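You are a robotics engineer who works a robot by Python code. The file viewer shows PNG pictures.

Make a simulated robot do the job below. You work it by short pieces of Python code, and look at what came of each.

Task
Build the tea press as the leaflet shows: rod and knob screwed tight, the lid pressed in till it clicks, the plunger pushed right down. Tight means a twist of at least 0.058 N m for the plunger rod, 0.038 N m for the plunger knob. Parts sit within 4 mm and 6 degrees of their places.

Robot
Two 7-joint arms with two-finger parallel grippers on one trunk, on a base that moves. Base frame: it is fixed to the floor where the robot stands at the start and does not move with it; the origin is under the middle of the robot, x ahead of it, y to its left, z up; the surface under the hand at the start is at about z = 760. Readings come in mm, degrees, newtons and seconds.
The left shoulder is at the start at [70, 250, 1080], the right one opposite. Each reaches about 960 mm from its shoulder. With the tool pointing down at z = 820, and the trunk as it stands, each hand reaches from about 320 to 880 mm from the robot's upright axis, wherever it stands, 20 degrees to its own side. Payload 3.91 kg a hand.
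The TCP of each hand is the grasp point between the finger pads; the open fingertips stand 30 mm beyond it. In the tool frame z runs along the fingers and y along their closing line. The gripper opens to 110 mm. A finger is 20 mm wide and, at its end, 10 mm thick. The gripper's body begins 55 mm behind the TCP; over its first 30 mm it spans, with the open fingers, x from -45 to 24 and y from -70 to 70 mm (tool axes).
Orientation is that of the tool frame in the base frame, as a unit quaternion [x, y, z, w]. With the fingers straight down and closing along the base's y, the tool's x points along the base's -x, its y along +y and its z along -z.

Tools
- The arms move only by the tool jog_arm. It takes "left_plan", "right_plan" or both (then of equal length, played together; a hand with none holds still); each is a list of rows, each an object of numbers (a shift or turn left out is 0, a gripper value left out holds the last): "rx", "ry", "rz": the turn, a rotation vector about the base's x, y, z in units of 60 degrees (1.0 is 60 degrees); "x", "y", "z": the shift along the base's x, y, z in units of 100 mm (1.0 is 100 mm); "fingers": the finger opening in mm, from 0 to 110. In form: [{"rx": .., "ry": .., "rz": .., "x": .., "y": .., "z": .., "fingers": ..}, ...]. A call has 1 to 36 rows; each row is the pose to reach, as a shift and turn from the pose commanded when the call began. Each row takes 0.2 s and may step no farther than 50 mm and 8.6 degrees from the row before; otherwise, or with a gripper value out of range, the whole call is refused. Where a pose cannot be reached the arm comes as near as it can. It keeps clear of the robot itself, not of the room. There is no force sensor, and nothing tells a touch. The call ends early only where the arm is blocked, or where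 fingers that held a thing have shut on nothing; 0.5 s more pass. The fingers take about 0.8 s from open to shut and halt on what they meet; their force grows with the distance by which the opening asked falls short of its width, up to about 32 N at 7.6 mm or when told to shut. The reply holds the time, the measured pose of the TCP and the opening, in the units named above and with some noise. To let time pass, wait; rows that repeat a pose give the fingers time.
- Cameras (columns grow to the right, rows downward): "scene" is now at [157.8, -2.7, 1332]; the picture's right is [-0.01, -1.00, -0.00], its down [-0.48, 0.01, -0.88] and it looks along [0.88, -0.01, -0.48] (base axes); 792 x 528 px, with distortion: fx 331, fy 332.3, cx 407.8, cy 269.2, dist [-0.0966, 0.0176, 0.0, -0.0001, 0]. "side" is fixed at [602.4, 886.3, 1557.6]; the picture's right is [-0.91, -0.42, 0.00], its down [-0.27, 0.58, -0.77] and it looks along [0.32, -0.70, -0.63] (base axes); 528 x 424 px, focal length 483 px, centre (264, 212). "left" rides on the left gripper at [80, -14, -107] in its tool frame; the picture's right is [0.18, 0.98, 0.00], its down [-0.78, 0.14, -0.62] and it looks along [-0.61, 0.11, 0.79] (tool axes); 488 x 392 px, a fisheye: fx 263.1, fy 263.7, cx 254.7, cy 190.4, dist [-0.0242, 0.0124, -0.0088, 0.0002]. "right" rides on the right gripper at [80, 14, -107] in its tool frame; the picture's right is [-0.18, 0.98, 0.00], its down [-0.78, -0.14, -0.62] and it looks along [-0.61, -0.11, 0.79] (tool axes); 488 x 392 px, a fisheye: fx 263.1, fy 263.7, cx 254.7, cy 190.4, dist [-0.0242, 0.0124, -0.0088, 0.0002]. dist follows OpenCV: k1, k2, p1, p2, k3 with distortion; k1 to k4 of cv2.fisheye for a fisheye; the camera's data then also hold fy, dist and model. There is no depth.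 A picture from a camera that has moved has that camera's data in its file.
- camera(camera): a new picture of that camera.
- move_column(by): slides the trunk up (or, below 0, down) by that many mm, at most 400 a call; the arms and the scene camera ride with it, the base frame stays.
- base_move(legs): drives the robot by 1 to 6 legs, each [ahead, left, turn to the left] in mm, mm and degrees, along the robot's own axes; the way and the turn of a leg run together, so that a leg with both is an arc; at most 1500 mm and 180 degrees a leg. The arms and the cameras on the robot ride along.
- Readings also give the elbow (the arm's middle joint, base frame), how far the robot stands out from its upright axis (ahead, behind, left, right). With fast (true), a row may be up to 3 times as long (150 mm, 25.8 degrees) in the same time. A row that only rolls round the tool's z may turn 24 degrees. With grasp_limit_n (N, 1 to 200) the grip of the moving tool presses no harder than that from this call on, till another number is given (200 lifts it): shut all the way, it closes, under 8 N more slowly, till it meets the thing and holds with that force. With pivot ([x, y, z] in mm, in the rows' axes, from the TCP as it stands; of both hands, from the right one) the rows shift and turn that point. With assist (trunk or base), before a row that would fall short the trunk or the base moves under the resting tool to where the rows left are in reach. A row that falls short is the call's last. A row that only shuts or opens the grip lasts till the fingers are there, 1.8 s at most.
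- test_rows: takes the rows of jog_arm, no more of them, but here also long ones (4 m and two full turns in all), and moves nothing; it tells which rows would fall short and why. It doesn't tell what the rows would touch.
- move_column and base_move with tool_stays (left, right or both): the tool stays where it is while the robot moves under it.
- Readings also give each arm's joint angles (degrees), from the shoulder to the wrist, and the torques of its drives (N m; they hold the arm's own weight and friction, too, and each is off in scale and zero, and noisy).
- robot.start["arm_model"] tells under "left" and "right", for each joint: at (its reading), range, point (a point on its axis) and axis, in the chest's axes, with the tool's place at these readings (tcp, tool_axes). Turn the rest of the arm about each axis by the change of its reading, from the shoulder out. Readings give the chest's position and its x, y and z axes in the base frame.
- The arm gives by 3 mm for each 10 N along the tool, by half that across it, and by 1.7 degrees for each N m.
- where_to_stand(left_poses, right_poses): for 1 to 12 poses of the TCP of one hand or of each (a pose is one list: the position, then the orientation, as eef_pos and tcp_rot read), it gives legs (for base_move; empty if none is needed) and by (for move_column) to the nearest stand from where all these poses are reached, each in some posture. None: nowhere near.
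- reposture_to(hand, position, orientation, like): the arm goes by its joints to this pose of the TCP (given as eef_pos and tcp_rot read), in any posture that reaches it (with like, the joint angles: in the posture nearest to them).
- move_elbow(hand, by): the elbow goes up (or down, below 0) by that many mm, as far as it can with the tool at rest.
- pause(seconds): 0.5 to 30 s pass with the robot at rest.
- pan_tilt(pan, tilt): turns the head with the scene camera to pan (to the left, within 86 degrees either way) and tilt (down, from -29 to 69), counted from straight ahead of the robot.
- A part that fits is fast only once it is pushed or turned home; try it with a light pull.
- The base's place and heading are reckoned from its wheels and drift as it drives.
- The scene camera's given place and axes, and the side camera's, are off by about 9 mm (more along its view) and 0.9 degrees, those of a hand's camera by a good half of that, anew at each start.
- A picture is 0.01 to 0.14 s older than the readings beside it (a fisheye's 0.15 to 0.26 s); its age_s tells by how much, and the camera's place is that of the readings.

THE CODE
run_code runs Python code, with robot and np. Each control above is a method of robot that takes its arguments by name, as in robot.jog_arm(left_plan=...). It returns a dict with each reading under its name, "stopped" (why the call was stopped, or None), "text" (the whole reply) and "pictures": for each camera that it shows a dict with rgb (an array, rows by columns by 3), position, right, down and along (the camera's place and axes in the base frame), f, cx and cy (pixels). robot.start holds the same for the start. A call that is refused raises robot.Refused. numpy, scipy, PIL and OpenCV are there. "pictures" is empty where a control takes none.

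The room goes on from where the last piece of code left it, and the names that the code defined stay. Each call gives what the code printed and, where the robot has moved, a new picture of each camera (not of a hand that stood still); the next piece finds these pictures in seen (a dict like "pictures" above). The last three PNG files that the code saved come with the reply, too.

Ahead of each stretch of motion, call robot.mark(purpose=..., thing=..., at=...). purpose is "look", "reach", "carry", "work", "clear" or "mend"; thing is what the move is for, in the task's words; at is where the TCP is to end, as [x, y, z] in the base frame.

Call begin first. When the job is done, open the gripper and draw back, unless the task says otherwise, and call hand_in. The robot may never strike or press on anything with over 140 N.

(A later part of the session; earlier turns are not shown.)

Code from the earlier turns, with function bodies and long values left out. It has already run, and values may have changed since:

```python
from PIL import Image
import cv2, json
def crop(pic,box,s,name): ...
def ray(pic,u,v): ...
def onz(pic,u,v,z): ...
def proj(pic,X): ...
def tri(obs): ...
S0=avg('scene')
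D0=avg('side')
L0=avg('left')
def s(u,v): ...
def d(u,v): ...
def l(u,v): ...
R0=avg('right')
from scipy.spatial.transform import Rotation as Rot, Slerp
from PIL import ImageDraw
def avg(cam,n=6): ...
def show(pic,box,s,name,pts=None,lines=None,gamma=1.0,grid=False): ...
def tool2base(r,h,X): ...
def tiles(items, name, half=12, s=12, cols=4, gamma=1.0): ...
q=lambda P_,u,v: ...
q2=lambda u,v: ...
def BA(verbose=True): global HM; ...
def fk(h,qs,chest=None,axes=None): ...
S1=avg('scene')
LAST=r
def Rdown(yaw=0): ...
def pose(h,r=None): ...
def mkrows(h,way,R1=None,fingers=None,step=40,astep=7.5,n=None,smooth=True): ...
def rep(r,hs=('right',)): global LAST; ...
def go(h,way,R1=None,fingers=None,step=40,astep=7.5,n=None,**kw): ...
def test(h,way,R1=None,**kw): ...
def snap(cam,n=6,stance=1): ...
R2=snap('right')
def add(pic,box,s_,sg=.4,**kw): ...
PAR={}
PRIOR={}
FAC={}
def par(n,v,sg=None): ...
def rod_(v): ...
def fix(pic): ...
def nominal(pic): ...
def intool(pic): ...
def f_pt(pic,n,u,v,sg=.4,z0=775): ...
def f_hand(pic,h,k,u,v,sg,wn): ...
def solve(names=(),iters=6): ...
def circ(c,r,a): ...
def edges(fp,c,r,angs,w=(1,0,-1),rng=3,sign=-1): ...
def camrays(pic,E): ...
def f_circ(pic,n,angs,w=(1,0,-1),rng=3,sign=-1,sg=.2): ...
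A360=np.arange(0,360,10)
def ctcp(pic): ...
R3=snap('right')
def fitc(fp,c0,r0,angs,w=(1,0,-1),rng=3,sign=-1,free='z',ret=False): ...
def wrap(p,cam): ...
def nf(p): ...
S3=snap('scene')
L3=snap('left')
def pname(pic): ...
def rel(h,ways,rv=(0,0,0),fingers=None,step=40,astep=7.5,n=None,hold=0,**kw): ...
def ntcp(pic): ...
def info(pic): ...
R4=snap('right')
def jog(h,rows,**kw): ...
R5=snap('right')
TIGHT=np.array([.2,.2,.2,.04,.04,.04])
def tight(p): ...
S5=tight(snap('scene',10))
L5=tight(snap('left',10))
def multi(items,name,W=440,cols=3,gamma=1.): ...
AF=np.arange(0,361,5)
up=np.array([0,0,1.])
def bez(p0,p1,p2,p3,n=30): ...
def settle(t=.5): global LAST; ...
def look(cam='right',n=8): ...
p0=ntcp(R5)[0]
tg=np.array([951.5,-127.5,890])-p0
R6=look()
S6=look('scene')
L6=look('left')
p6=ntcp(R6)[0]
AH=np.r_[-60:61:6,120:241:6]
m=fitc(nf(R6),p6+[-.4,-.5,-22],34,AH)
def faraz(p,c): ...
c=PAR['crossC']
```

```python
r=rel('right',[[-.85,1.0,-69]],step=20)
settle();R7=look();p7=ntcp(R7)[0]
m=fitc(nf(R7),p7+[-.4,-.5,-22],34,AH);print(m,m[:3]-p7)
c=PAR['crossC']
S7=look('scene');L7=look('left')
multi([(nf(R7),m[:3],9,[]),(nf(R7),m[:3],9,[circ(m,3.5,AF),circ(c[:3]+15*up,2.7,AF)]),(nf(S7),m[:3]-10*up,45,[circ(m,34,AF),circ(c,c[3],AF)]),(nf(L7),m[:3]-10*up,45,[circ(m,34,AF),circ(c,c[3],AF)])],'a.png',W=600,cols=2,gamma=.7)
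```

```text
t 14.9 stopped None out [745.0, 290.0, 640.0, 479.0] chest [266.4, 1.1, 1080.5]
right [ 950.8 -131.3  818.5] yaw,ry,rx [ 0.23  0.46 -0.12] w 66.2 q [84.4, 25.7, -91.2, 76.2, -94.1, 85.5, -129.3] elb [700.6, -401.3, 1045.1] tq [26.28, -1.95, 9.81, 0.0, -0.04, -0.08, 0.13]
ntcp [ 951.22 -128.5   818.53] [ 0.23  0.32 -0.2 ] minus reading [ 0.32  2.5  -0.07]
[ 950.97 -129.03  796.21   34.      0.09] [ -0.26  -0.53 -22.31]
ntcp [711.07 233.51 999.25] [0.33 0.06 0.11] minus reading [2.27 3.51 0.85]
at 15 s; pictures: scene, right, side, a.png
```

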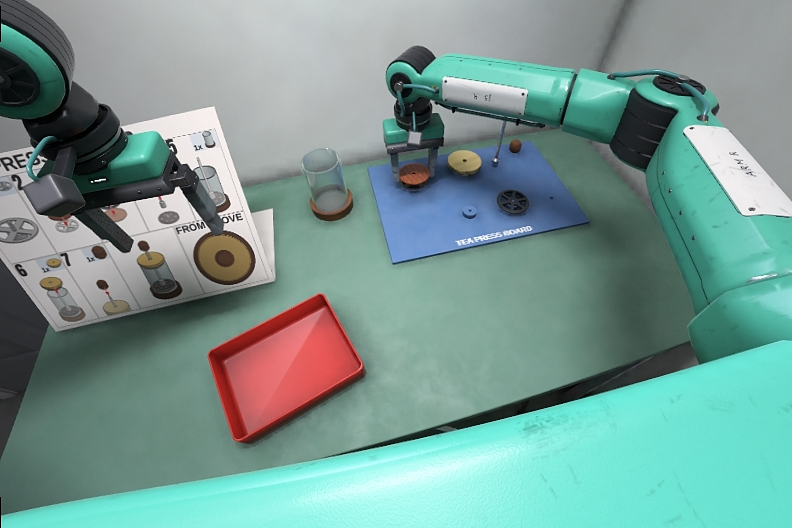

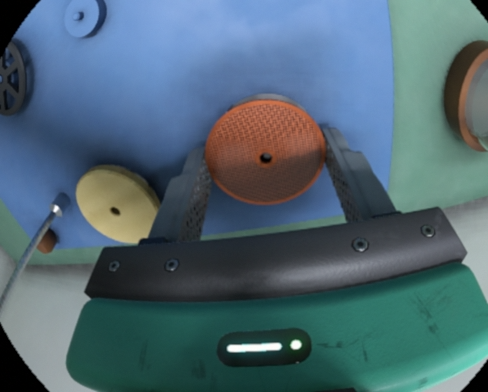

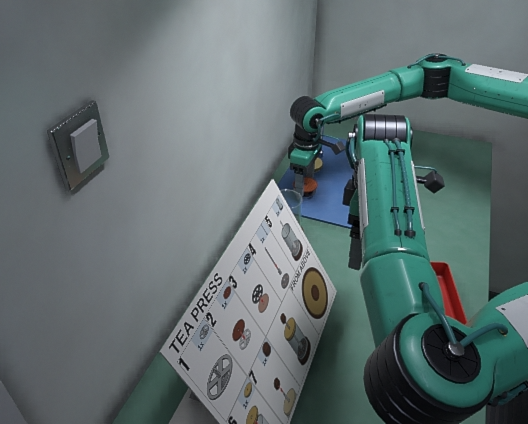

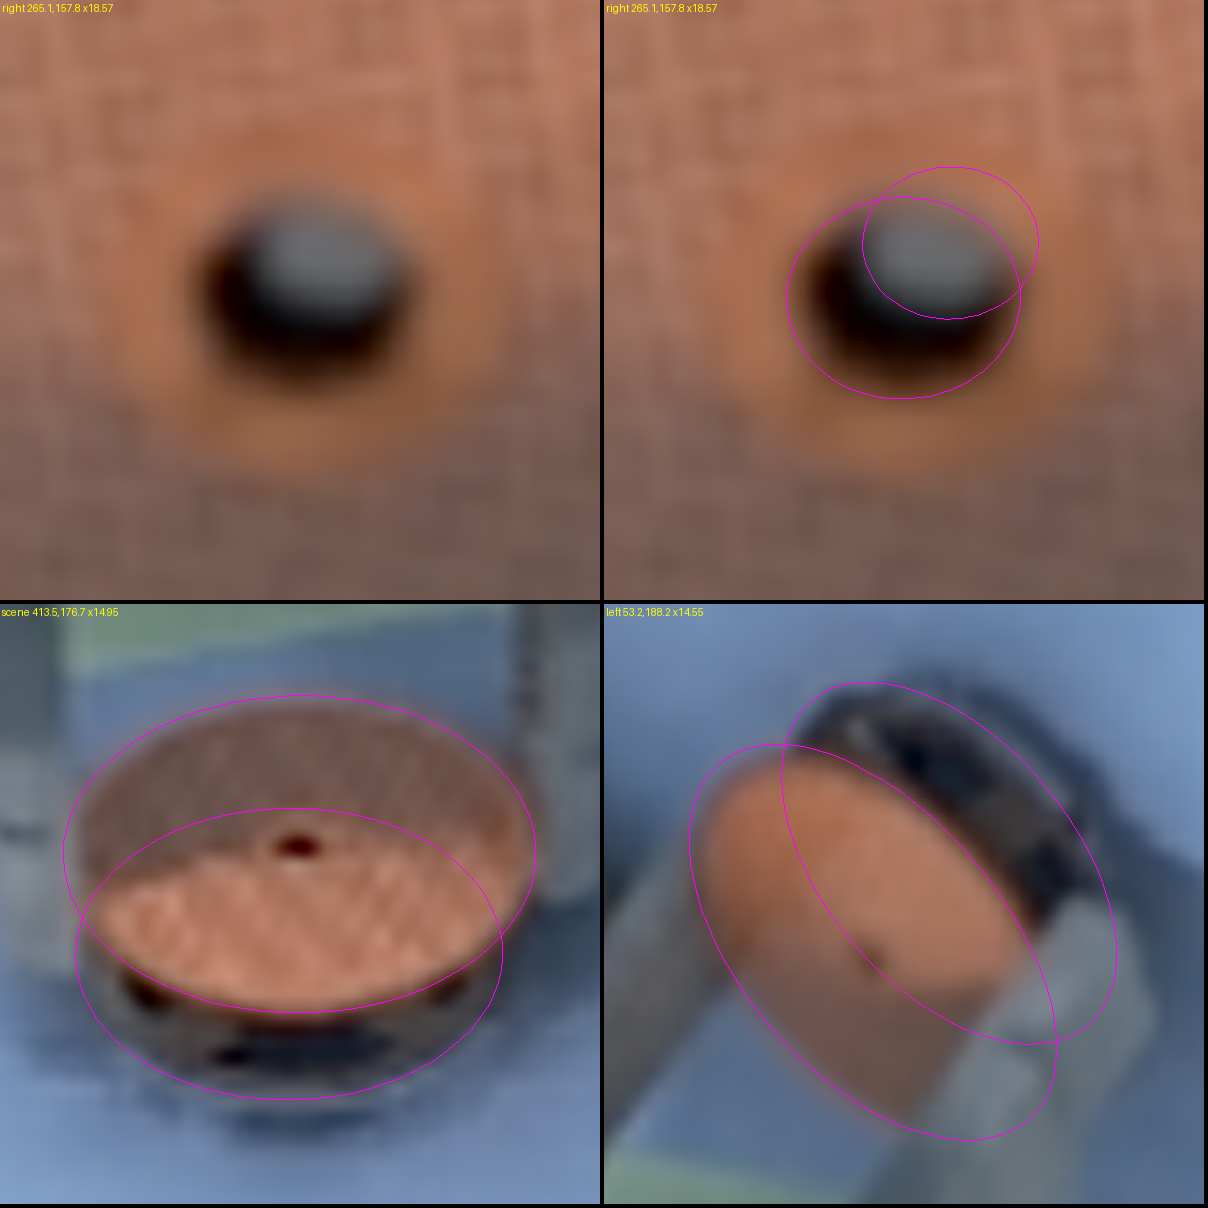

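```python
def now(h='right'):
    return ntcp(wrap(robot.camera(camera=h)['pictures'][h],h))
STUD=np.array([951.65,-127.6])
r=jog('right',[(.7,1.4,0),(.7,1.4,-1)]);print(now()[0]+[-.26,-.53,-22.3])
```

```text
t 15.9 stopped None out [745.0, 290.0, 640.0, 477.0] chest [266.4, 1.2, 1080.5]
right [ 951.2 -127.3  819.6] yaw,ry,rx [ 0.23  0.34 -0.23] w 66.2 q [84.4, 25.5, -91.2, 76.1, -94.1, 85.5, -129.2] elb [701.5, -402.9, 1045.5] tq [26.45, -1.3, 9.39, 0.47, -0.08, 0.05, 0.2]
[ 952.47 -127.69  796.55]
at 16 s; pictures: scene, side
```

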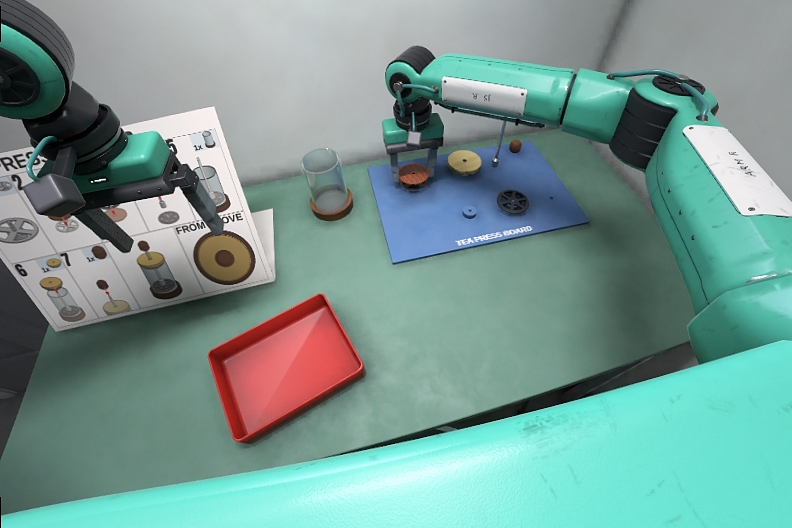

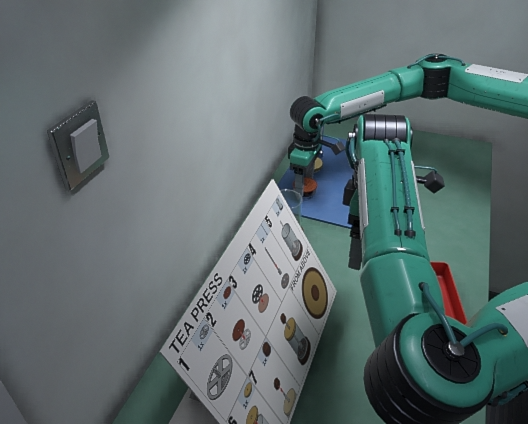

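```python
R8=look();p8=ntcp(R8)[0]
m=fitc(nf(R8),p8+[-.4,-.5,-22],34,AH);print(m,m[:3]-p8)
for p in (R6,R7,R8): print(fitc(nf(p),PAR['lidC'],38.65,np.r_[-170:10:5],w=(1,0,-.6)))
multi([(nf(R8),m[:3],9,[]),(nf(R8),m[:3],9,[circ(m,3.5,AF),circ(c[:3]+15*up,2.7,AF)])],'a.png',W=600,cols=2,gamma=.7)
```

```text
ntcp [ 952.73 -127.16  818.85] [ 0.16  0.31 -0.24] minus reading [ 1.53  0.14 -0.75]
[ 952.49 -127.71  796.53   34.      0.09] [ -0.24  -0.54 -22.32]
[ 984.44 -253.46  784.45   38.65    0.12]
[ 983.73 -254.3   784.1    38.65    0.15]
[ 985.21 -253.38  784.31   38.65    0.15]
at 16 s; pictures: a.png
```

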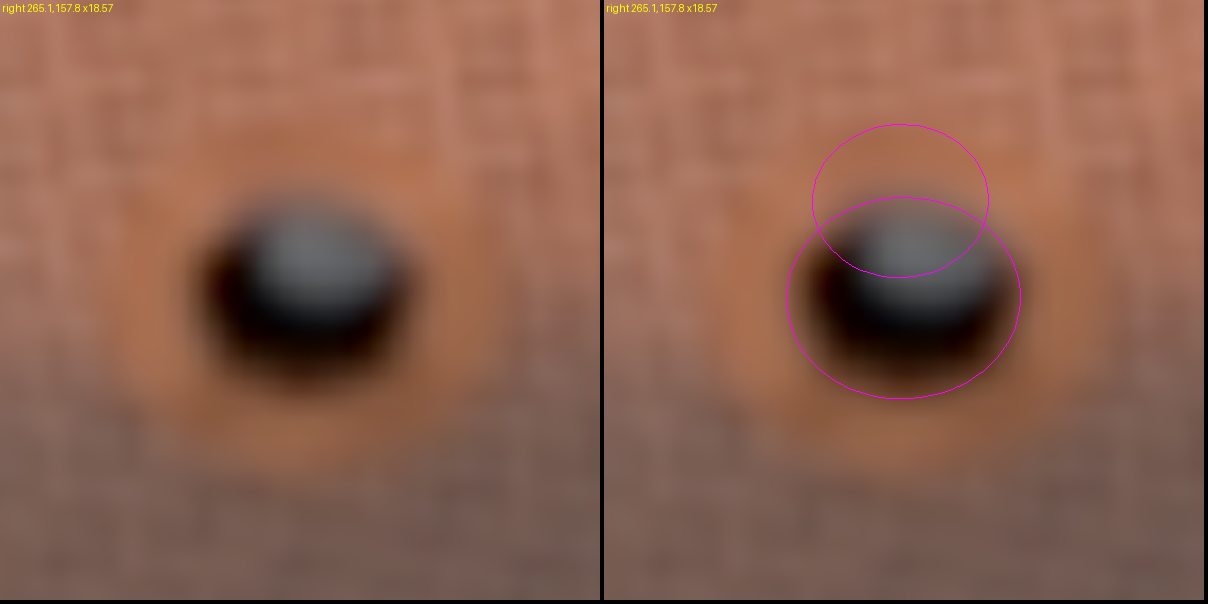

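```python
settle();print(LAST['right_eef_pos'])
R8=look();p8=ntcp(R8)[0]
m=fitc(nf(R8),p8+[-.4,-.5,-22],34,AH);print(m,m[:3]-p8)
for p in (R8,): print(fitc(nf(p),PAR['lidC'],38.65,np.r_[-170:10:5],w=(1,0,-.6)))
multi([(nf(R8),m[:3],9,[]),(nf(R8),m[:3],9,[circ(m,3.5,AF),circ(c[:3]+15*up,2.7,AF)])],'a.png',W=600,cols=2,gamma=.7)
```

```text
[951.2, -127.3, 819.7]
ntcp [ 952.64 -127.13  818.86] [ 0.18  0.3  -0.23] minus reading [ 1.44  0.17 -0.84]
[ 952.4  -127.68  796.55   34.      0.1 ] [ -0.25  -0.54 -22.3 ]
[ 984.83 -254.59  784.49   38.65    0.17]
at 16 s; pictures: scene, side, a.png
```

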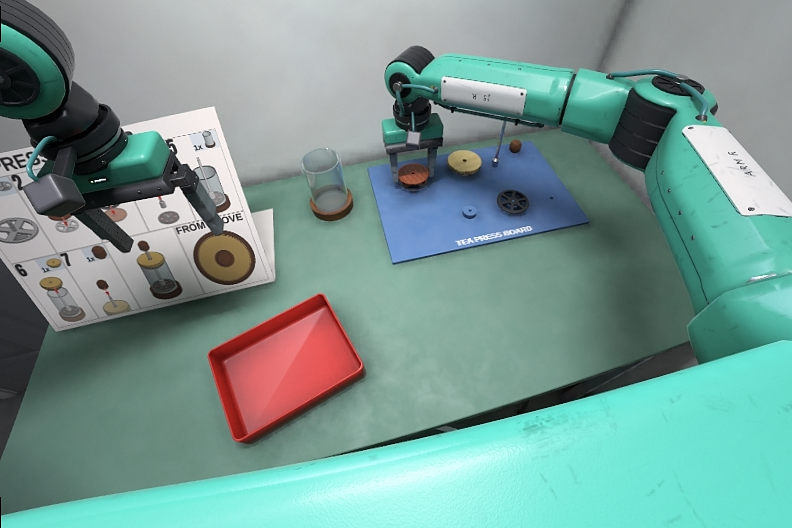

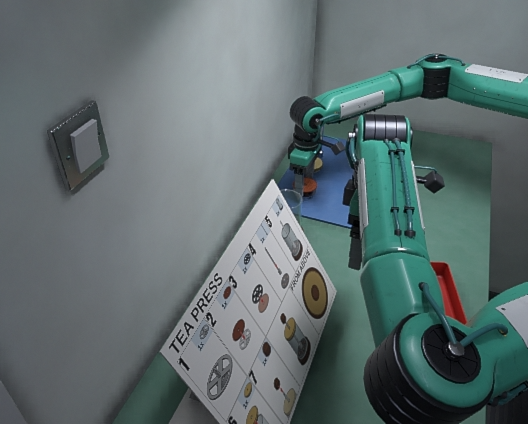

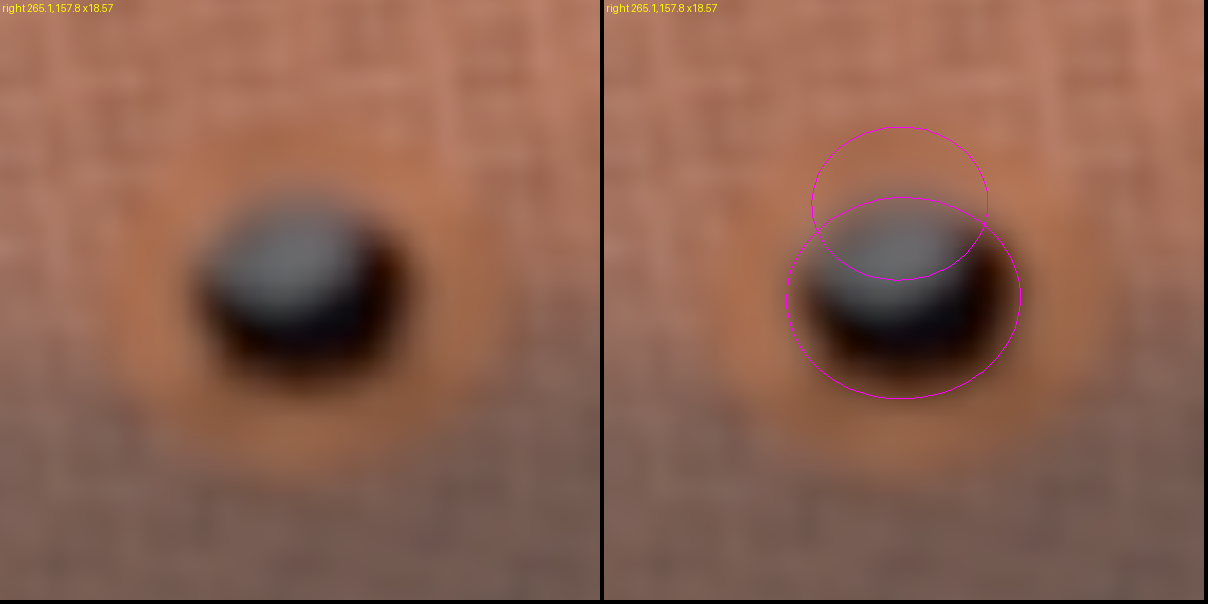

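```python
TIGHT[:]=[.6,.6,.6,.06,.06,.06]
r=jog('right',[(0,-.5,-1),(0,-.5,-3),(0,-.5,-5),(0,-.5,-7)])
settle();R9=look();p9=ntcp(R9)[0]
m=fitc(nf(R9),p9+[-.4,-.5,-22],34,AH);print(m,m[:3]-p9)
print(fitc(nf(R9),PAR['lidC'],38.65,np.r_[-170:10:5],w=(1,0,-.6)))
multi([(nf(R9),m[:3],9,[]),(nf(R9),m[:3],45,[circ(m,3.5,AF),circ(c[:3]+16*up,2.7,AF)])],'a.png',W=600,cols=2,gamma=.7)
```

```text
t 17.5 stopped None out [743.0, 290.0, 640.0, 479.0] chest [266.4, 1.1, 1080.5]
right [ 949.9 -128.5  813.6] yaw,ry,rx [ 0.23  0.34 -0.23] w 66.2 q [83.9, 25.7, -91.3, 76.5, -94.4, 85.0, -129.0] elb [701.2, -403.2, 1039.7] tq [25.99, -0.61, 9.5, 0.91, 0.0, -0.03, 0.18]
ntcp [ 950.26 -126.41  813.26] [ 0.24  0.35 -0.11] minus reading [ 0.36  2.19 -0.34]
[ 949.9  -126.83  791.04   34.      0.1 ] [ -0.36  -0.43 -22.22]
[ 987.83 -259.38  779.45   38.65    0.49]
at 18 s; pictures: scene, right, side, a.png
```

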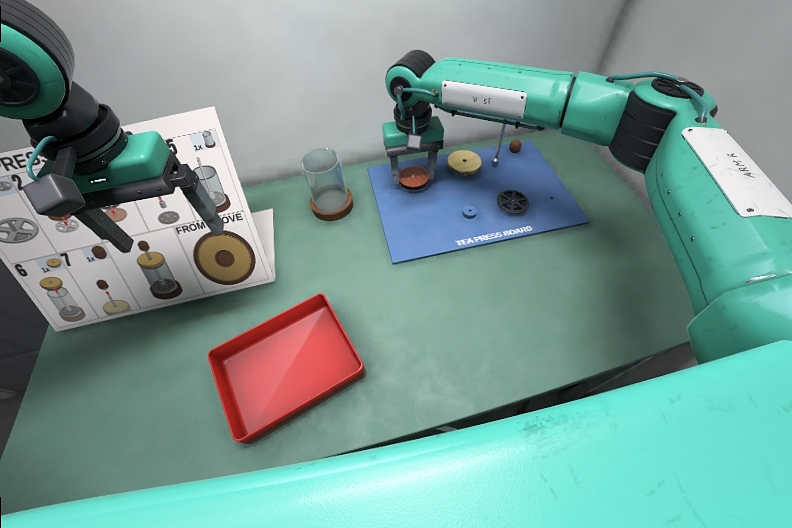

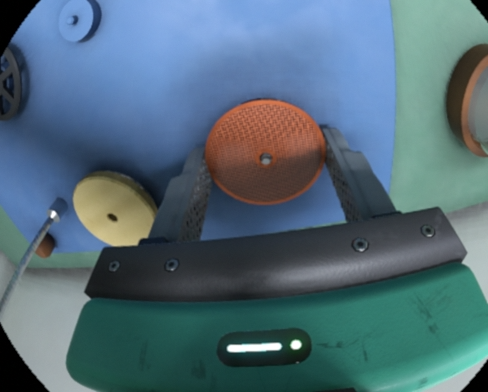

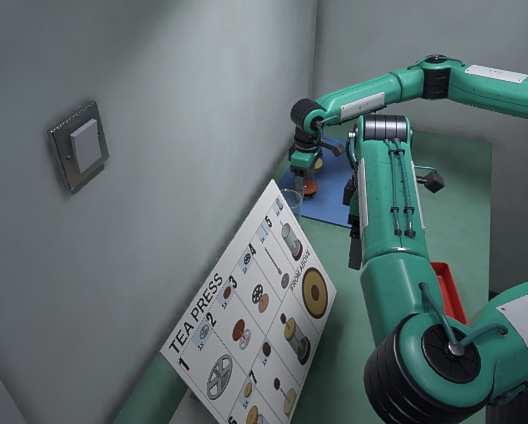

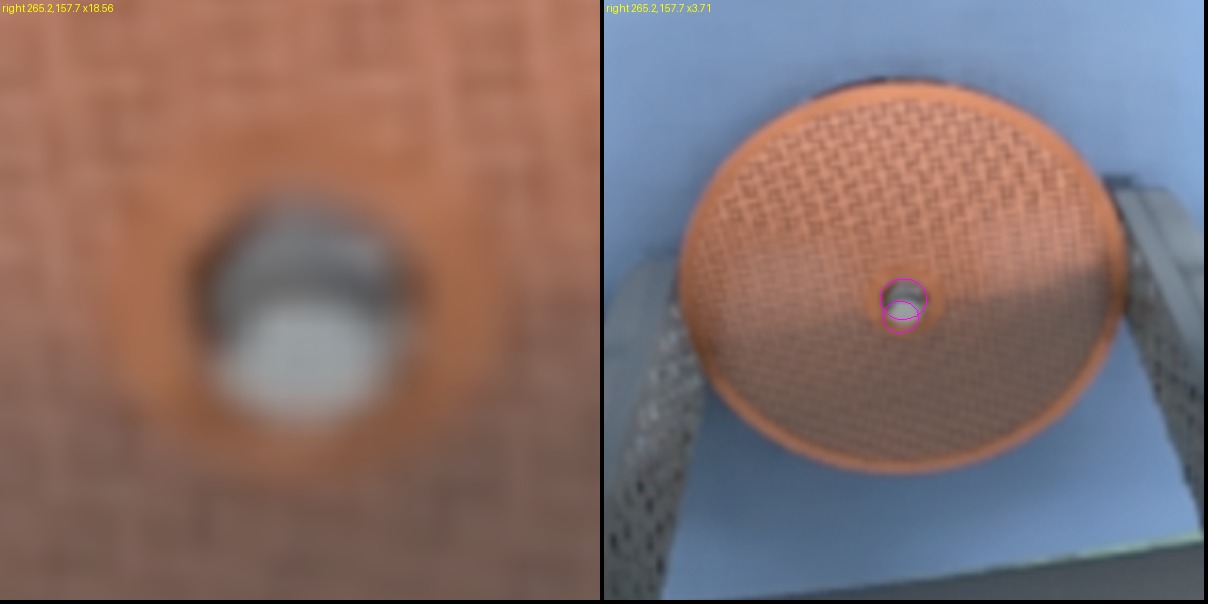

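```python
r=jog('right',[(0,0,-4),(0,0,-8),(0,0,-11),(0,0,-12)])
settle();R10=look();p10=ntcp(R10)[0]
m=fitc(nf(R10),p10+[-.4,-.5,-22],34,AH);print(m,m[:3]-p10)
S10=look('scene');L10=look('left');D10=snap('side')
multi([(nf(R10),m[:3]+7*up,14,[]),(nf(R10),m[:3]+7*up,14,[circ(m,3.5,AF),circ(m[:3]+14*up,2.3,AF)]),(nf(S10),m[:3],45,[]),(nf(L10),m[:3],45,[]),(fix(D10),m[:3],45,[])],'a.png',gamma=.7)
```

```text
t 19.1 stopped None out [744.0, 290.0, 640.0, 477.0] chest [266.3, 1.1, 1080.5]
right [ 950.6 -127.4  800.5] yaw,ry,rx [ 0.23  0.34 -0.23] w 66.2 q [83.0, 25.3, -91.7, 75.8, -95.0, 84.1, -129.2] elb [698.9, -400.2, 1036.9] tq [25.86, -0.19, 9.57, 0.51, 0.0, 0.02, 0.05]
ntcp [ 950.09 -126.09  800.73] [ 0.11  0.37 -0.11] minus reading [-0.41  1.41  0.23]
[ 949.78 -126.54  778.49   34.      0.1 ] [ -0.31  -0.44 -22.24]
ntcp [711.07 233.61 999.25] [0.34 0.06 0.11] minus reading [2.27 3.61 0.85]
at 20 s; pictures: scene, right, side, a.png
```

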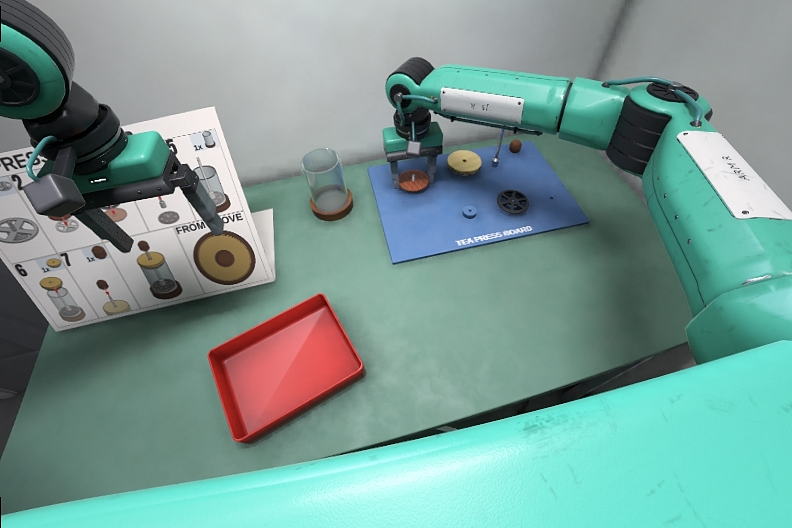

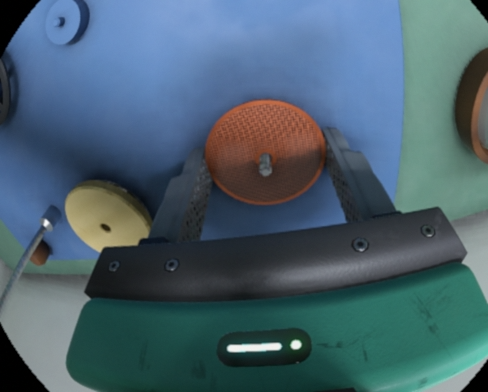

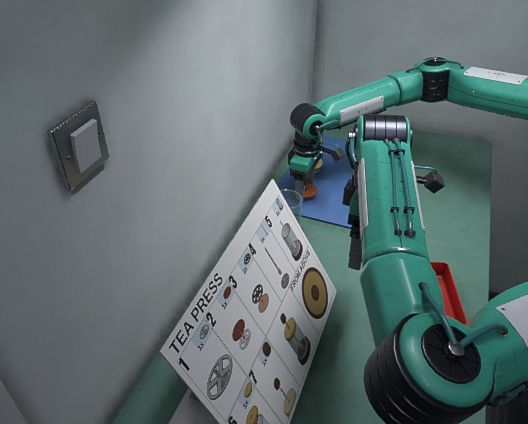

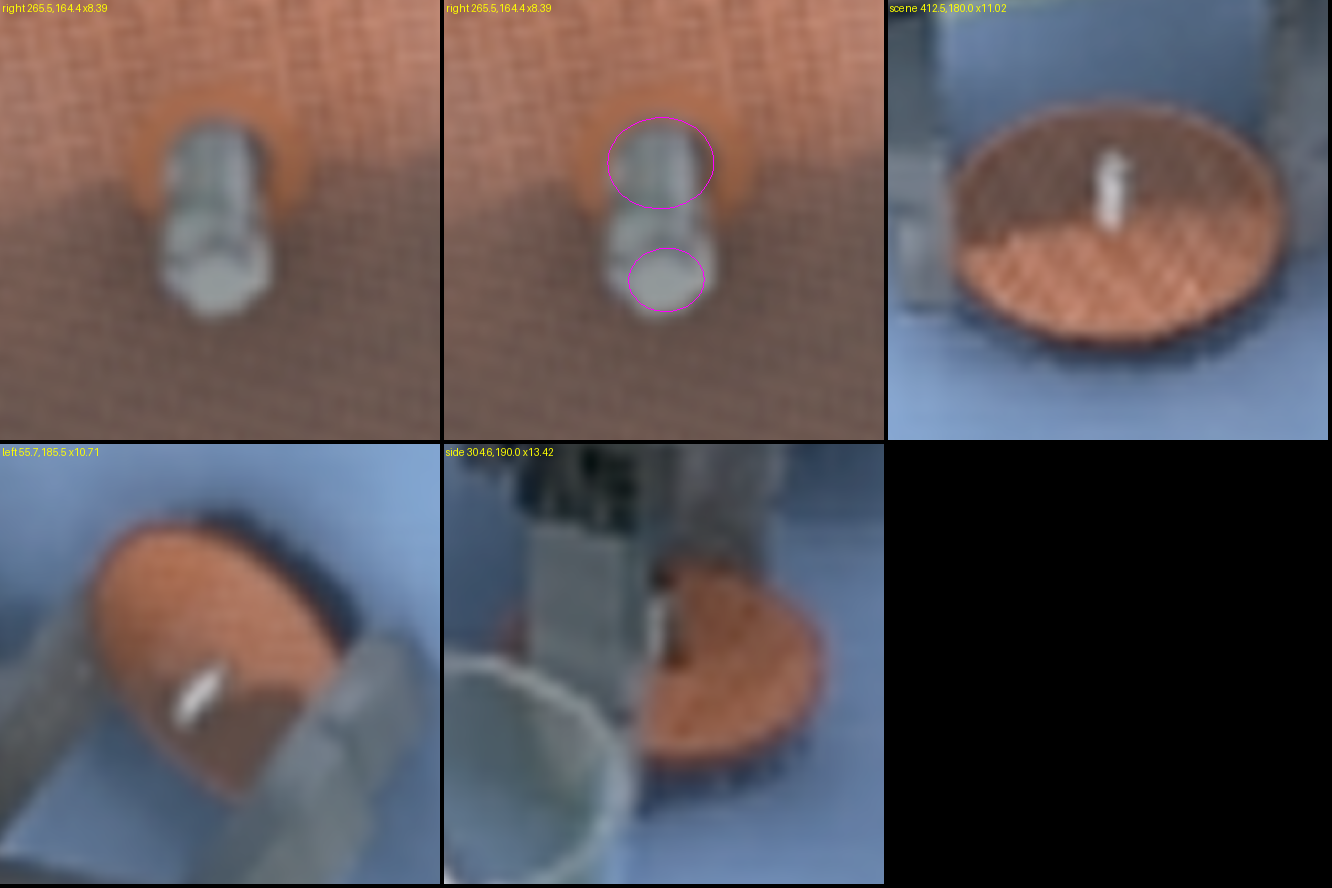

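```python
for k in range(2):
    for p in (R2,R6,S6,L0): f_circ(p,'spiralC',faraz(p,PAR['spiralC'])+np.r_[-90:91:8],w=(0,0,1),rng=2.5,sign=1)
    solve(['spiralC','spiral'] if k else [],3)
CMD={'right':[np.array([951.95,-127.15,800.7]),Rot.from_euler('zyx',[.2,.33,-.18],degrees=True)*Rdown()],'left':[np.array([711.,232,999]),Rot.from_euler('zyx',[.33,.06,.11],degrees=True)*Rdown()]}
def torows(h,poses):
    p0,R0_=CMD[h];rows=[]
    for p,R,f in poses:
        d_=(np.array(p,float)-p0)/100;rv=np.degrees((R*R0_.inv()).as_rotvec())/60
        row=dict(x=d_[0],y=d_[1],z=d_[2],rx=rv[0],ry=rv[1],rz=rv[2]);row={k:float(v) for k,v in row.items()}
        if f is not None: row['fingers']=float(f)
        rows.append(row)
    return rows
def path(start,way,R1=None,f=None,step=35,astep=7.5,n=None,r0=0.,r1=1.):
    p0,R0_=start[:2];R1=R0_ if R1 is None else R1
    pts=np.array([p0]+[np.array(w,float) for w in way]);cs=np.r_[0,np.cumsum(np.linalg.norm(np.diff(pts,axis=0),axis=1)+1e-9)]
    rv=(R1*R0_.inv()).as_rotvec()
    if n is None: n=max(1,int(np.ceil(max(cs[-1]/step,np.degrees(np.linalg.norm(rv))/astep/(r1-r0)))));n=n+1 if n>2 else n
    w=np.ones(n)
    if n>3: w[0]=w[-1]=.5
    return [(np.array([np.interp(t*cs[-1],cs,pts[:,k]) for k in range(3)]),Rot.from_rotvec(rv*np.clip((t-r0)/(r1-r0),0,1))*R0_,f) for t in np.cumsum(w)/w.sum()]
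def run(right=None,left=None,**kw):
    a={h+'_plan':torows(h,ps) for h,ps in (('right',right),('left',left)) if ps}
    r=robot.jog_arm(**a,**kw)
    for h,ps in (('right',right),('left',left)):
        if ps: CMD[h]=[np.array(ps[-1][0],float),ps[-1][1]]
    if r['stopped']: print('!!!! STOPPED',r['text'])
    return rep(r,[h for h,ps in (('right',right),('left',left)) if ps])
def tst(right=None,left=None):
    print(robot.test_rows(**{h+'_plan':torows(h,ps) for h,ps in (('right',right),('left',left)) if ps})['text'])
def C(h='right',d=(0,0,0),f=None): return (CMD[h][0]+np.array(d,float),CMD[h][1],f)
robot.mark(purpose='clear',thing='mesh disc',at=[952,-127,830])
run([C(f=84)])
sp=PAR['spiralC'];tg=np.array([sp[0],sp[1],835]);p0=CMD['right'][0]
robot.mark(purpose='reach',thing='spiral plate',at=[846,-318,802])
run(path(C(),[p0+20*up]+bez(p0+20*up,p0+60*up,tg+45*up,tg),Rdown()))
settle();R11=look();p11=ntcp(R11)[0]
m=fitc(nf(R11),sp,sp[3],np.r_[-90:91:6],w=(0,0,1),sign=1,free='r');print(m,m[:3]-p11)
S11=look('scene');L11=look('left')
multi([(nf(R11),m[:3],45,[circ(m,m[3],AF),circ(m,3.5,AF),circ(m[:3]-4*up,m[3],AF[24:49])]),(nf(R11),m[:3],45,[]),(nf(S11),c[:3],45,[]),(nf(L11),c[:3],45,[])],'a.png',W=600,cols=2,gamma=.7)
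```

```text
bad []
spiralC [ 845.35 -317.63  777.95   33.84] +- [0.58 0.51 0.93 0.18]
spiral [ 845.45 -317.83  779.54] +- [0.76 0.77 1.22]
bad []
t 20.2 stopped None out [744.0, 290.0, 640.0, 477.0] chest [266.3, 1.1, 1080.5]
right [ 950.3 -127.8  800.5] yaw,ry,rx [ 0.23  0.34 -0.23] w 84.3 q [83.0, 25.4, -91.7, 75.8, -95.0, 84.2, -129.2] elb [701.3, -401.8, 1034.8] tq [26.39, -0.79, 9.4, 0.77, -0.02, 0.03, 0.11]
t 23.0 stopped None out [634.0, 290.0, 639.0, 647.0] chest [266.5, 1.1, 1079.4]
right [ 842.3 -318.1  833.2] yaw,ry,rx [-0.11  0.11  0.  ] w 84.3 q [83.6, 56.6, -89.7, 102.5, -94.6, 85.7, -133.7] elb [566.9, -571.5, 1052.0] tq [19.87, 0.05, 10.52, 0.61, -0.16, 0.03, 0.13]
ntcp [ 842.76 -317.38  832.31] [-0.04  0.    0.06] minus reading [ 0.46  0.62 -0.89]
[ 845.15 -317.45  777.95   33.92    0.08] [  2.4   -0.08 -54.36]
ntcp [707.51 231.48 999.92] [0.26 0.16 0.15] minus reading [-0.69  0.48  0.72]
at 24 s; pictures: scene, right, side, a.png
```

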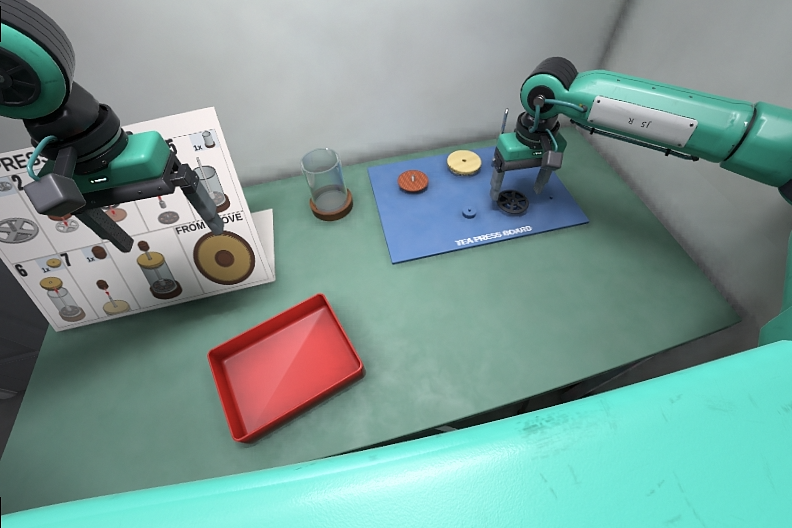

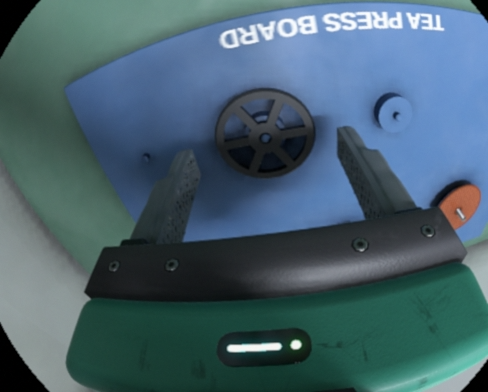

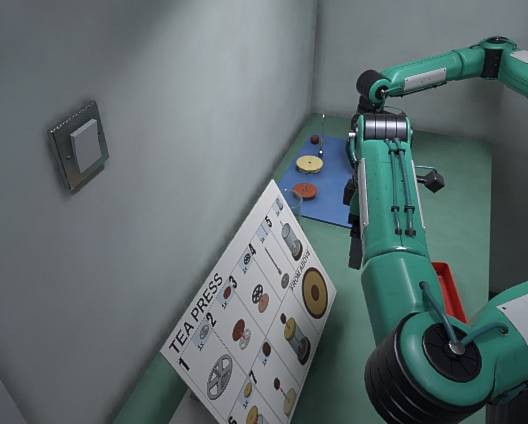

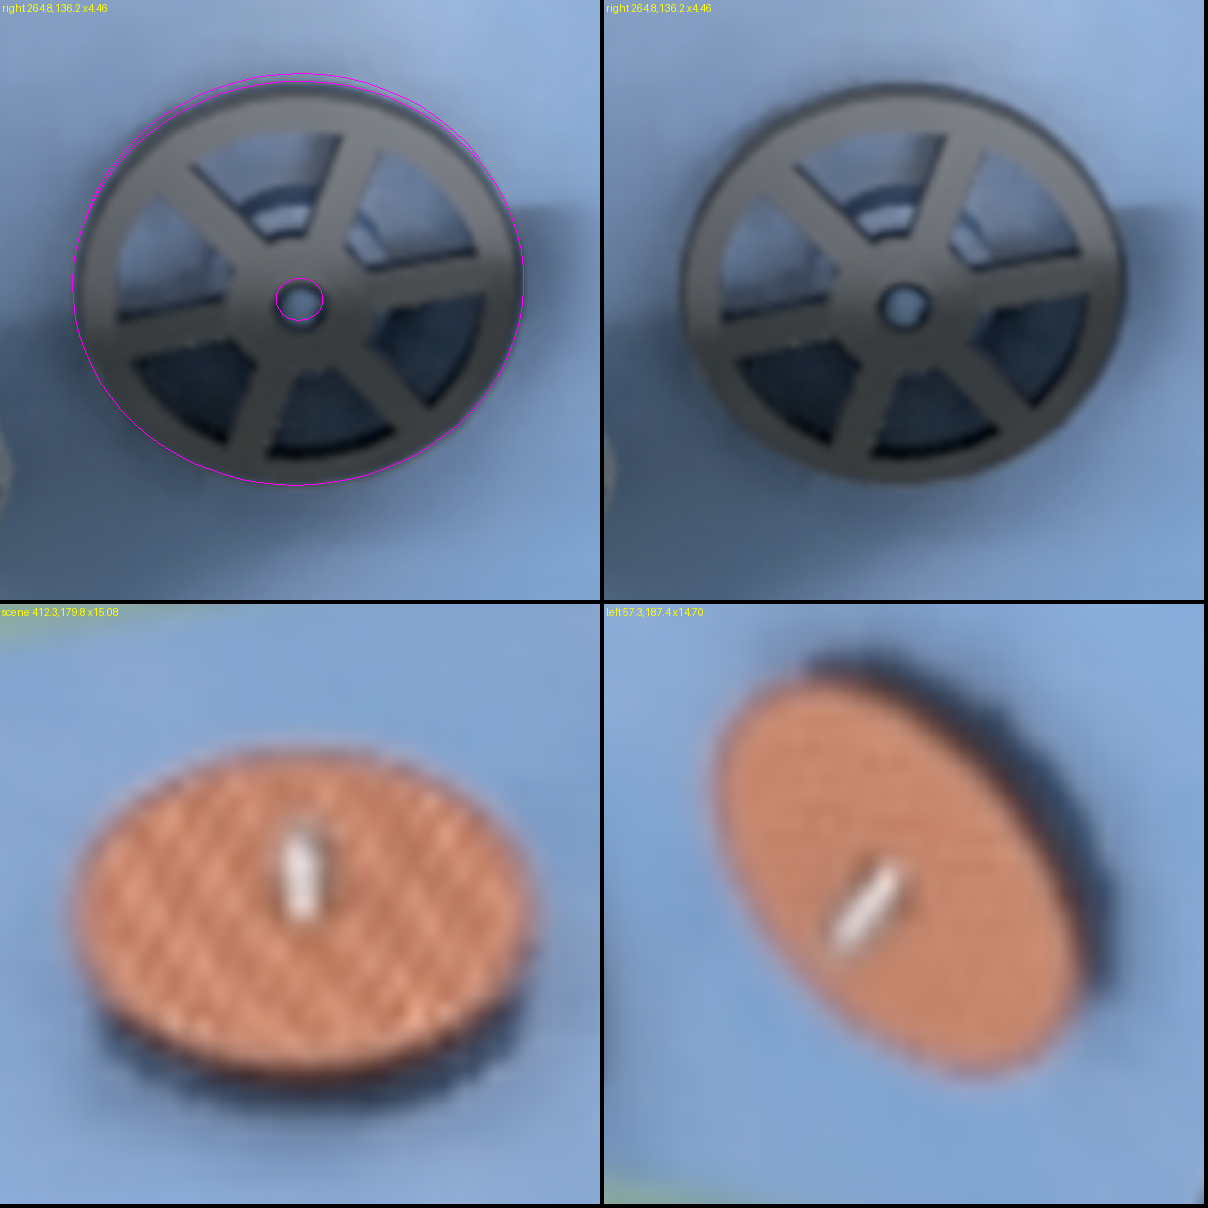

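```python
run(path(C(),[C(d=(2.4,0,-28.7))[0]],step=12))
settle();R12=look();p12=ntcp(R12)[0]
m=fitc(nf(R12),p12+[0,0,-24.5],33.7,np.r_[-60:61:5,100:125:4,235:260:4],w=(0,0,1),sign=1,rng=4);print(m,m[:3]-p12)
show(R12,(150,70,370,240),6,'a.png',None,[proj(nf(R12),circ(m,33.7,AF)),proj(nf(R12),circ(m,3.5,AF))],gamma=.7)
```

```text
t 24.8 stopped None out [639.0, 290.0, 638.0, 643.0] chest [266.5, 1.0, 1079.1]
right [ 847.  -316.6  805.3] yaw,ry,rx [-0.11  0.11  0.  ] w 84.3 q [82.5, 55.6, -92.1, 101.0, -95.8, 82.5, -134.0] elb [574.3, -568.4, 1045.1] tq [19.98, 0.91, 10.0, 0.51, -0.06, 0.0, 0.14]
ntcp [ 846.49 -316.51  805.35] [0.02 0.05 0.06] minus reading [-0.51  0.09 -0.15]
[ 844.66 -317.53  778.62   33.7     0.09] [ -1.82  -1.03 -26.73]
at 25 s; pictures: scene, right, side, a.png
```

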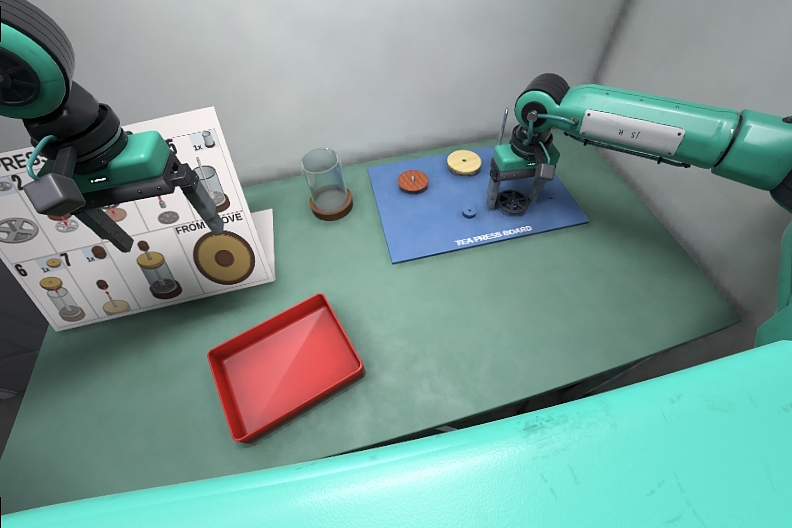

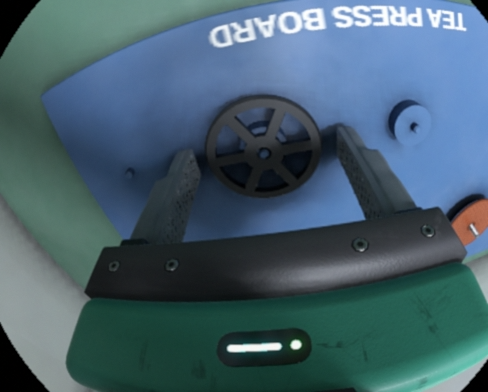

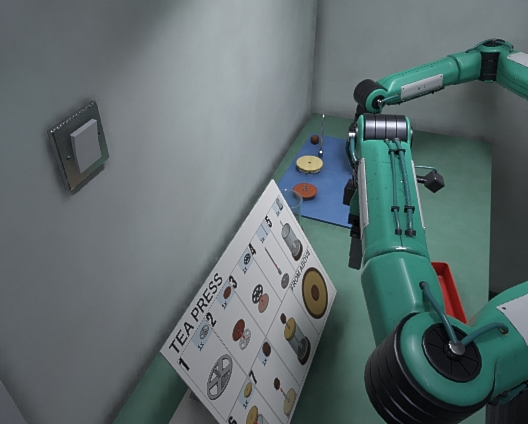

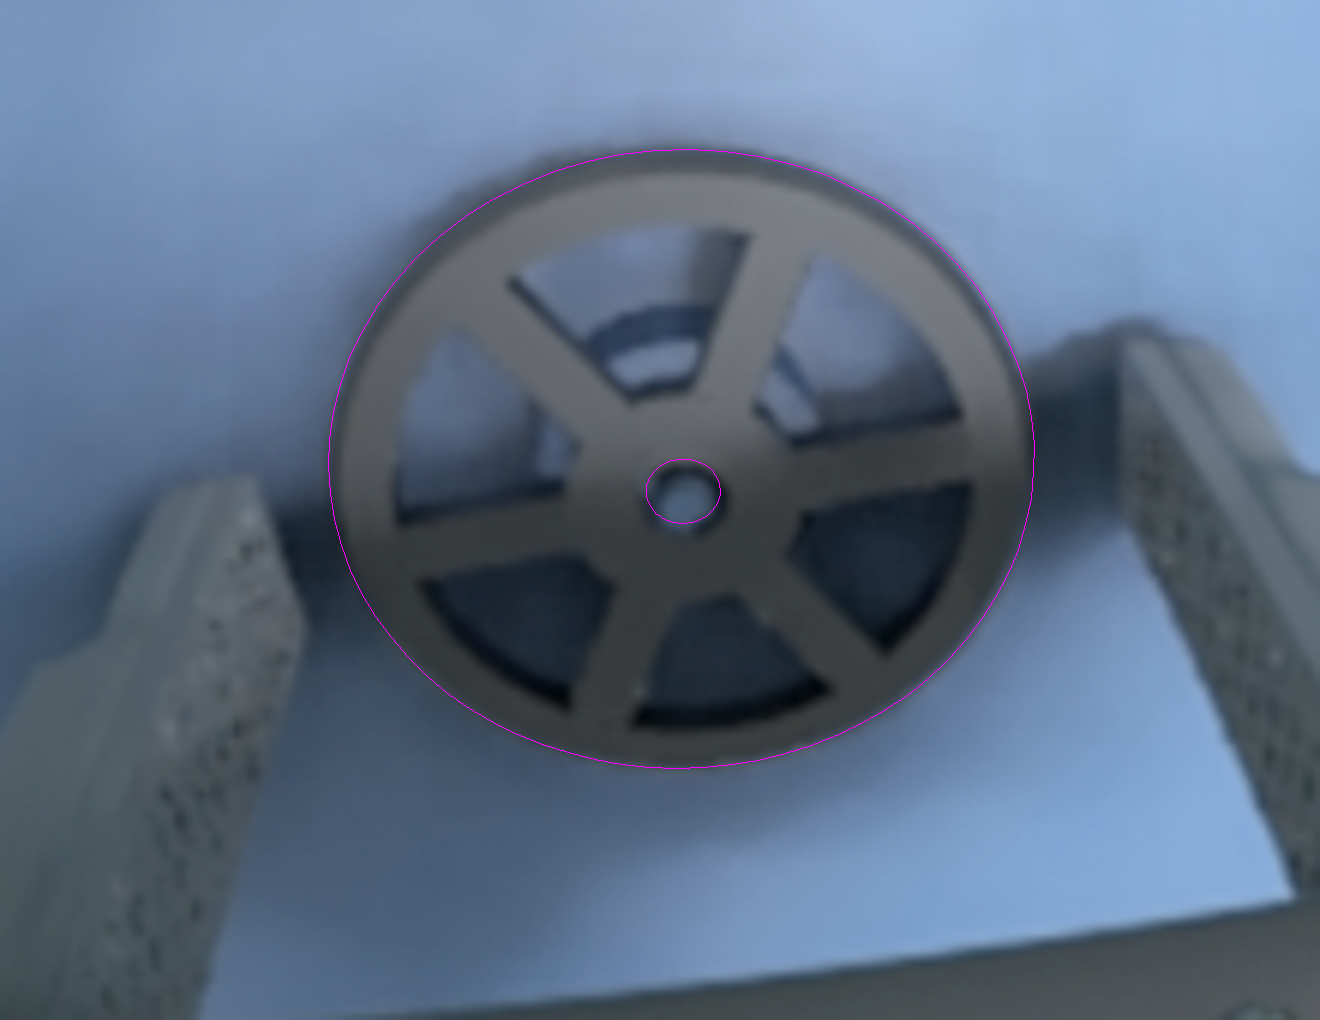

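```python
d_=(-1.2,-.5,-2)
run([C(d=d_,f=76),C(d=d_,f=76),C(d=d_,f=0)],grasp_limit_n=16)
assert 63<LAST['right_gripper_width']<69
R13=look();p13=ntcp(R13)[0]
AS=np.r_[-55:56:5,125:236:5]
m=fitc(nf(R13),p13+[0,0,-24.5],33.7,AS,w=(0,0,1),sign=1,rng=4);print(m,m[:3]-p13)
p0=CMD['right'][0];tg=np.array([951.95,-127.15,828])
robot.mark(purpose='carry',thing='spiral plate',at=[952,-127,808])
run(path(C(),[p0+12*up]+bez(p0+12*up,p0+60*up,tg+45*up,tg),step=28))
settle();R14=look();p14=ntcp(R14)[0]
m2=m[:3]-p13+p14
show(R14,(170,70,350,230),7,'a.png',None,[proj(nf(R14),circ(m2,33.7,AF)),proj(nf(R14),circ(m2,3.5,AF)),proj(nf(R14),circ([*STUD,793],2.3,AF)),proj(nf(R14),circ([*STUD,778.7],34,AF))],gamma=.7)
```

```text
t 26.4 stopped None out [636.0, 290.0, 638.0, 645.0] chest [266.5, 1.1, 1079.0]
right [ 846.4 -317.9  803.9] yaw,ry,rx [ 0.  0. -0.] w 66.4 q [82.3, 56.0, -92.1, 101.5, -96.1, 82.3, -133.8] elb [572.4, -566.1, 1046.6] tq [19.94, 0.45, 9.78, 0.98, -0.03, 0.09, 0.11]
ntcp [ 843.63 -316.78  805.73] [ 0.01 -0.14 -0.03] minus reading [-2.77  1.12  1.83]
[ 843.38 -316.95  780.69   33.7     0.14] [ -0.25  -0.17 -25.03]
t 29.6 stopped None out [742.0, 290.0, 640.0, 481.0] chest [267.4, 1.7, 1080.2]
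right [ 950.6 -129.6  827. ] yaw,ry,rx [-0.11  0.   -0.11] w 66.4 q [84.8, 26.2, -90.6, 77.2, -94.1, 85.9, -128.6] elb [702.7, -406.6, 1046.3] tq [26.24, -1.38, 9.67, 0.93, 0.07, 0.0, -0.03]
ntcp [ 950.51 -128.3   827.6 ] [-0.06 -0.13  0.06] minus reading [-0.09  1.3   0.6 ]
at 30 s; pictures: scene, right, side, a.png
```

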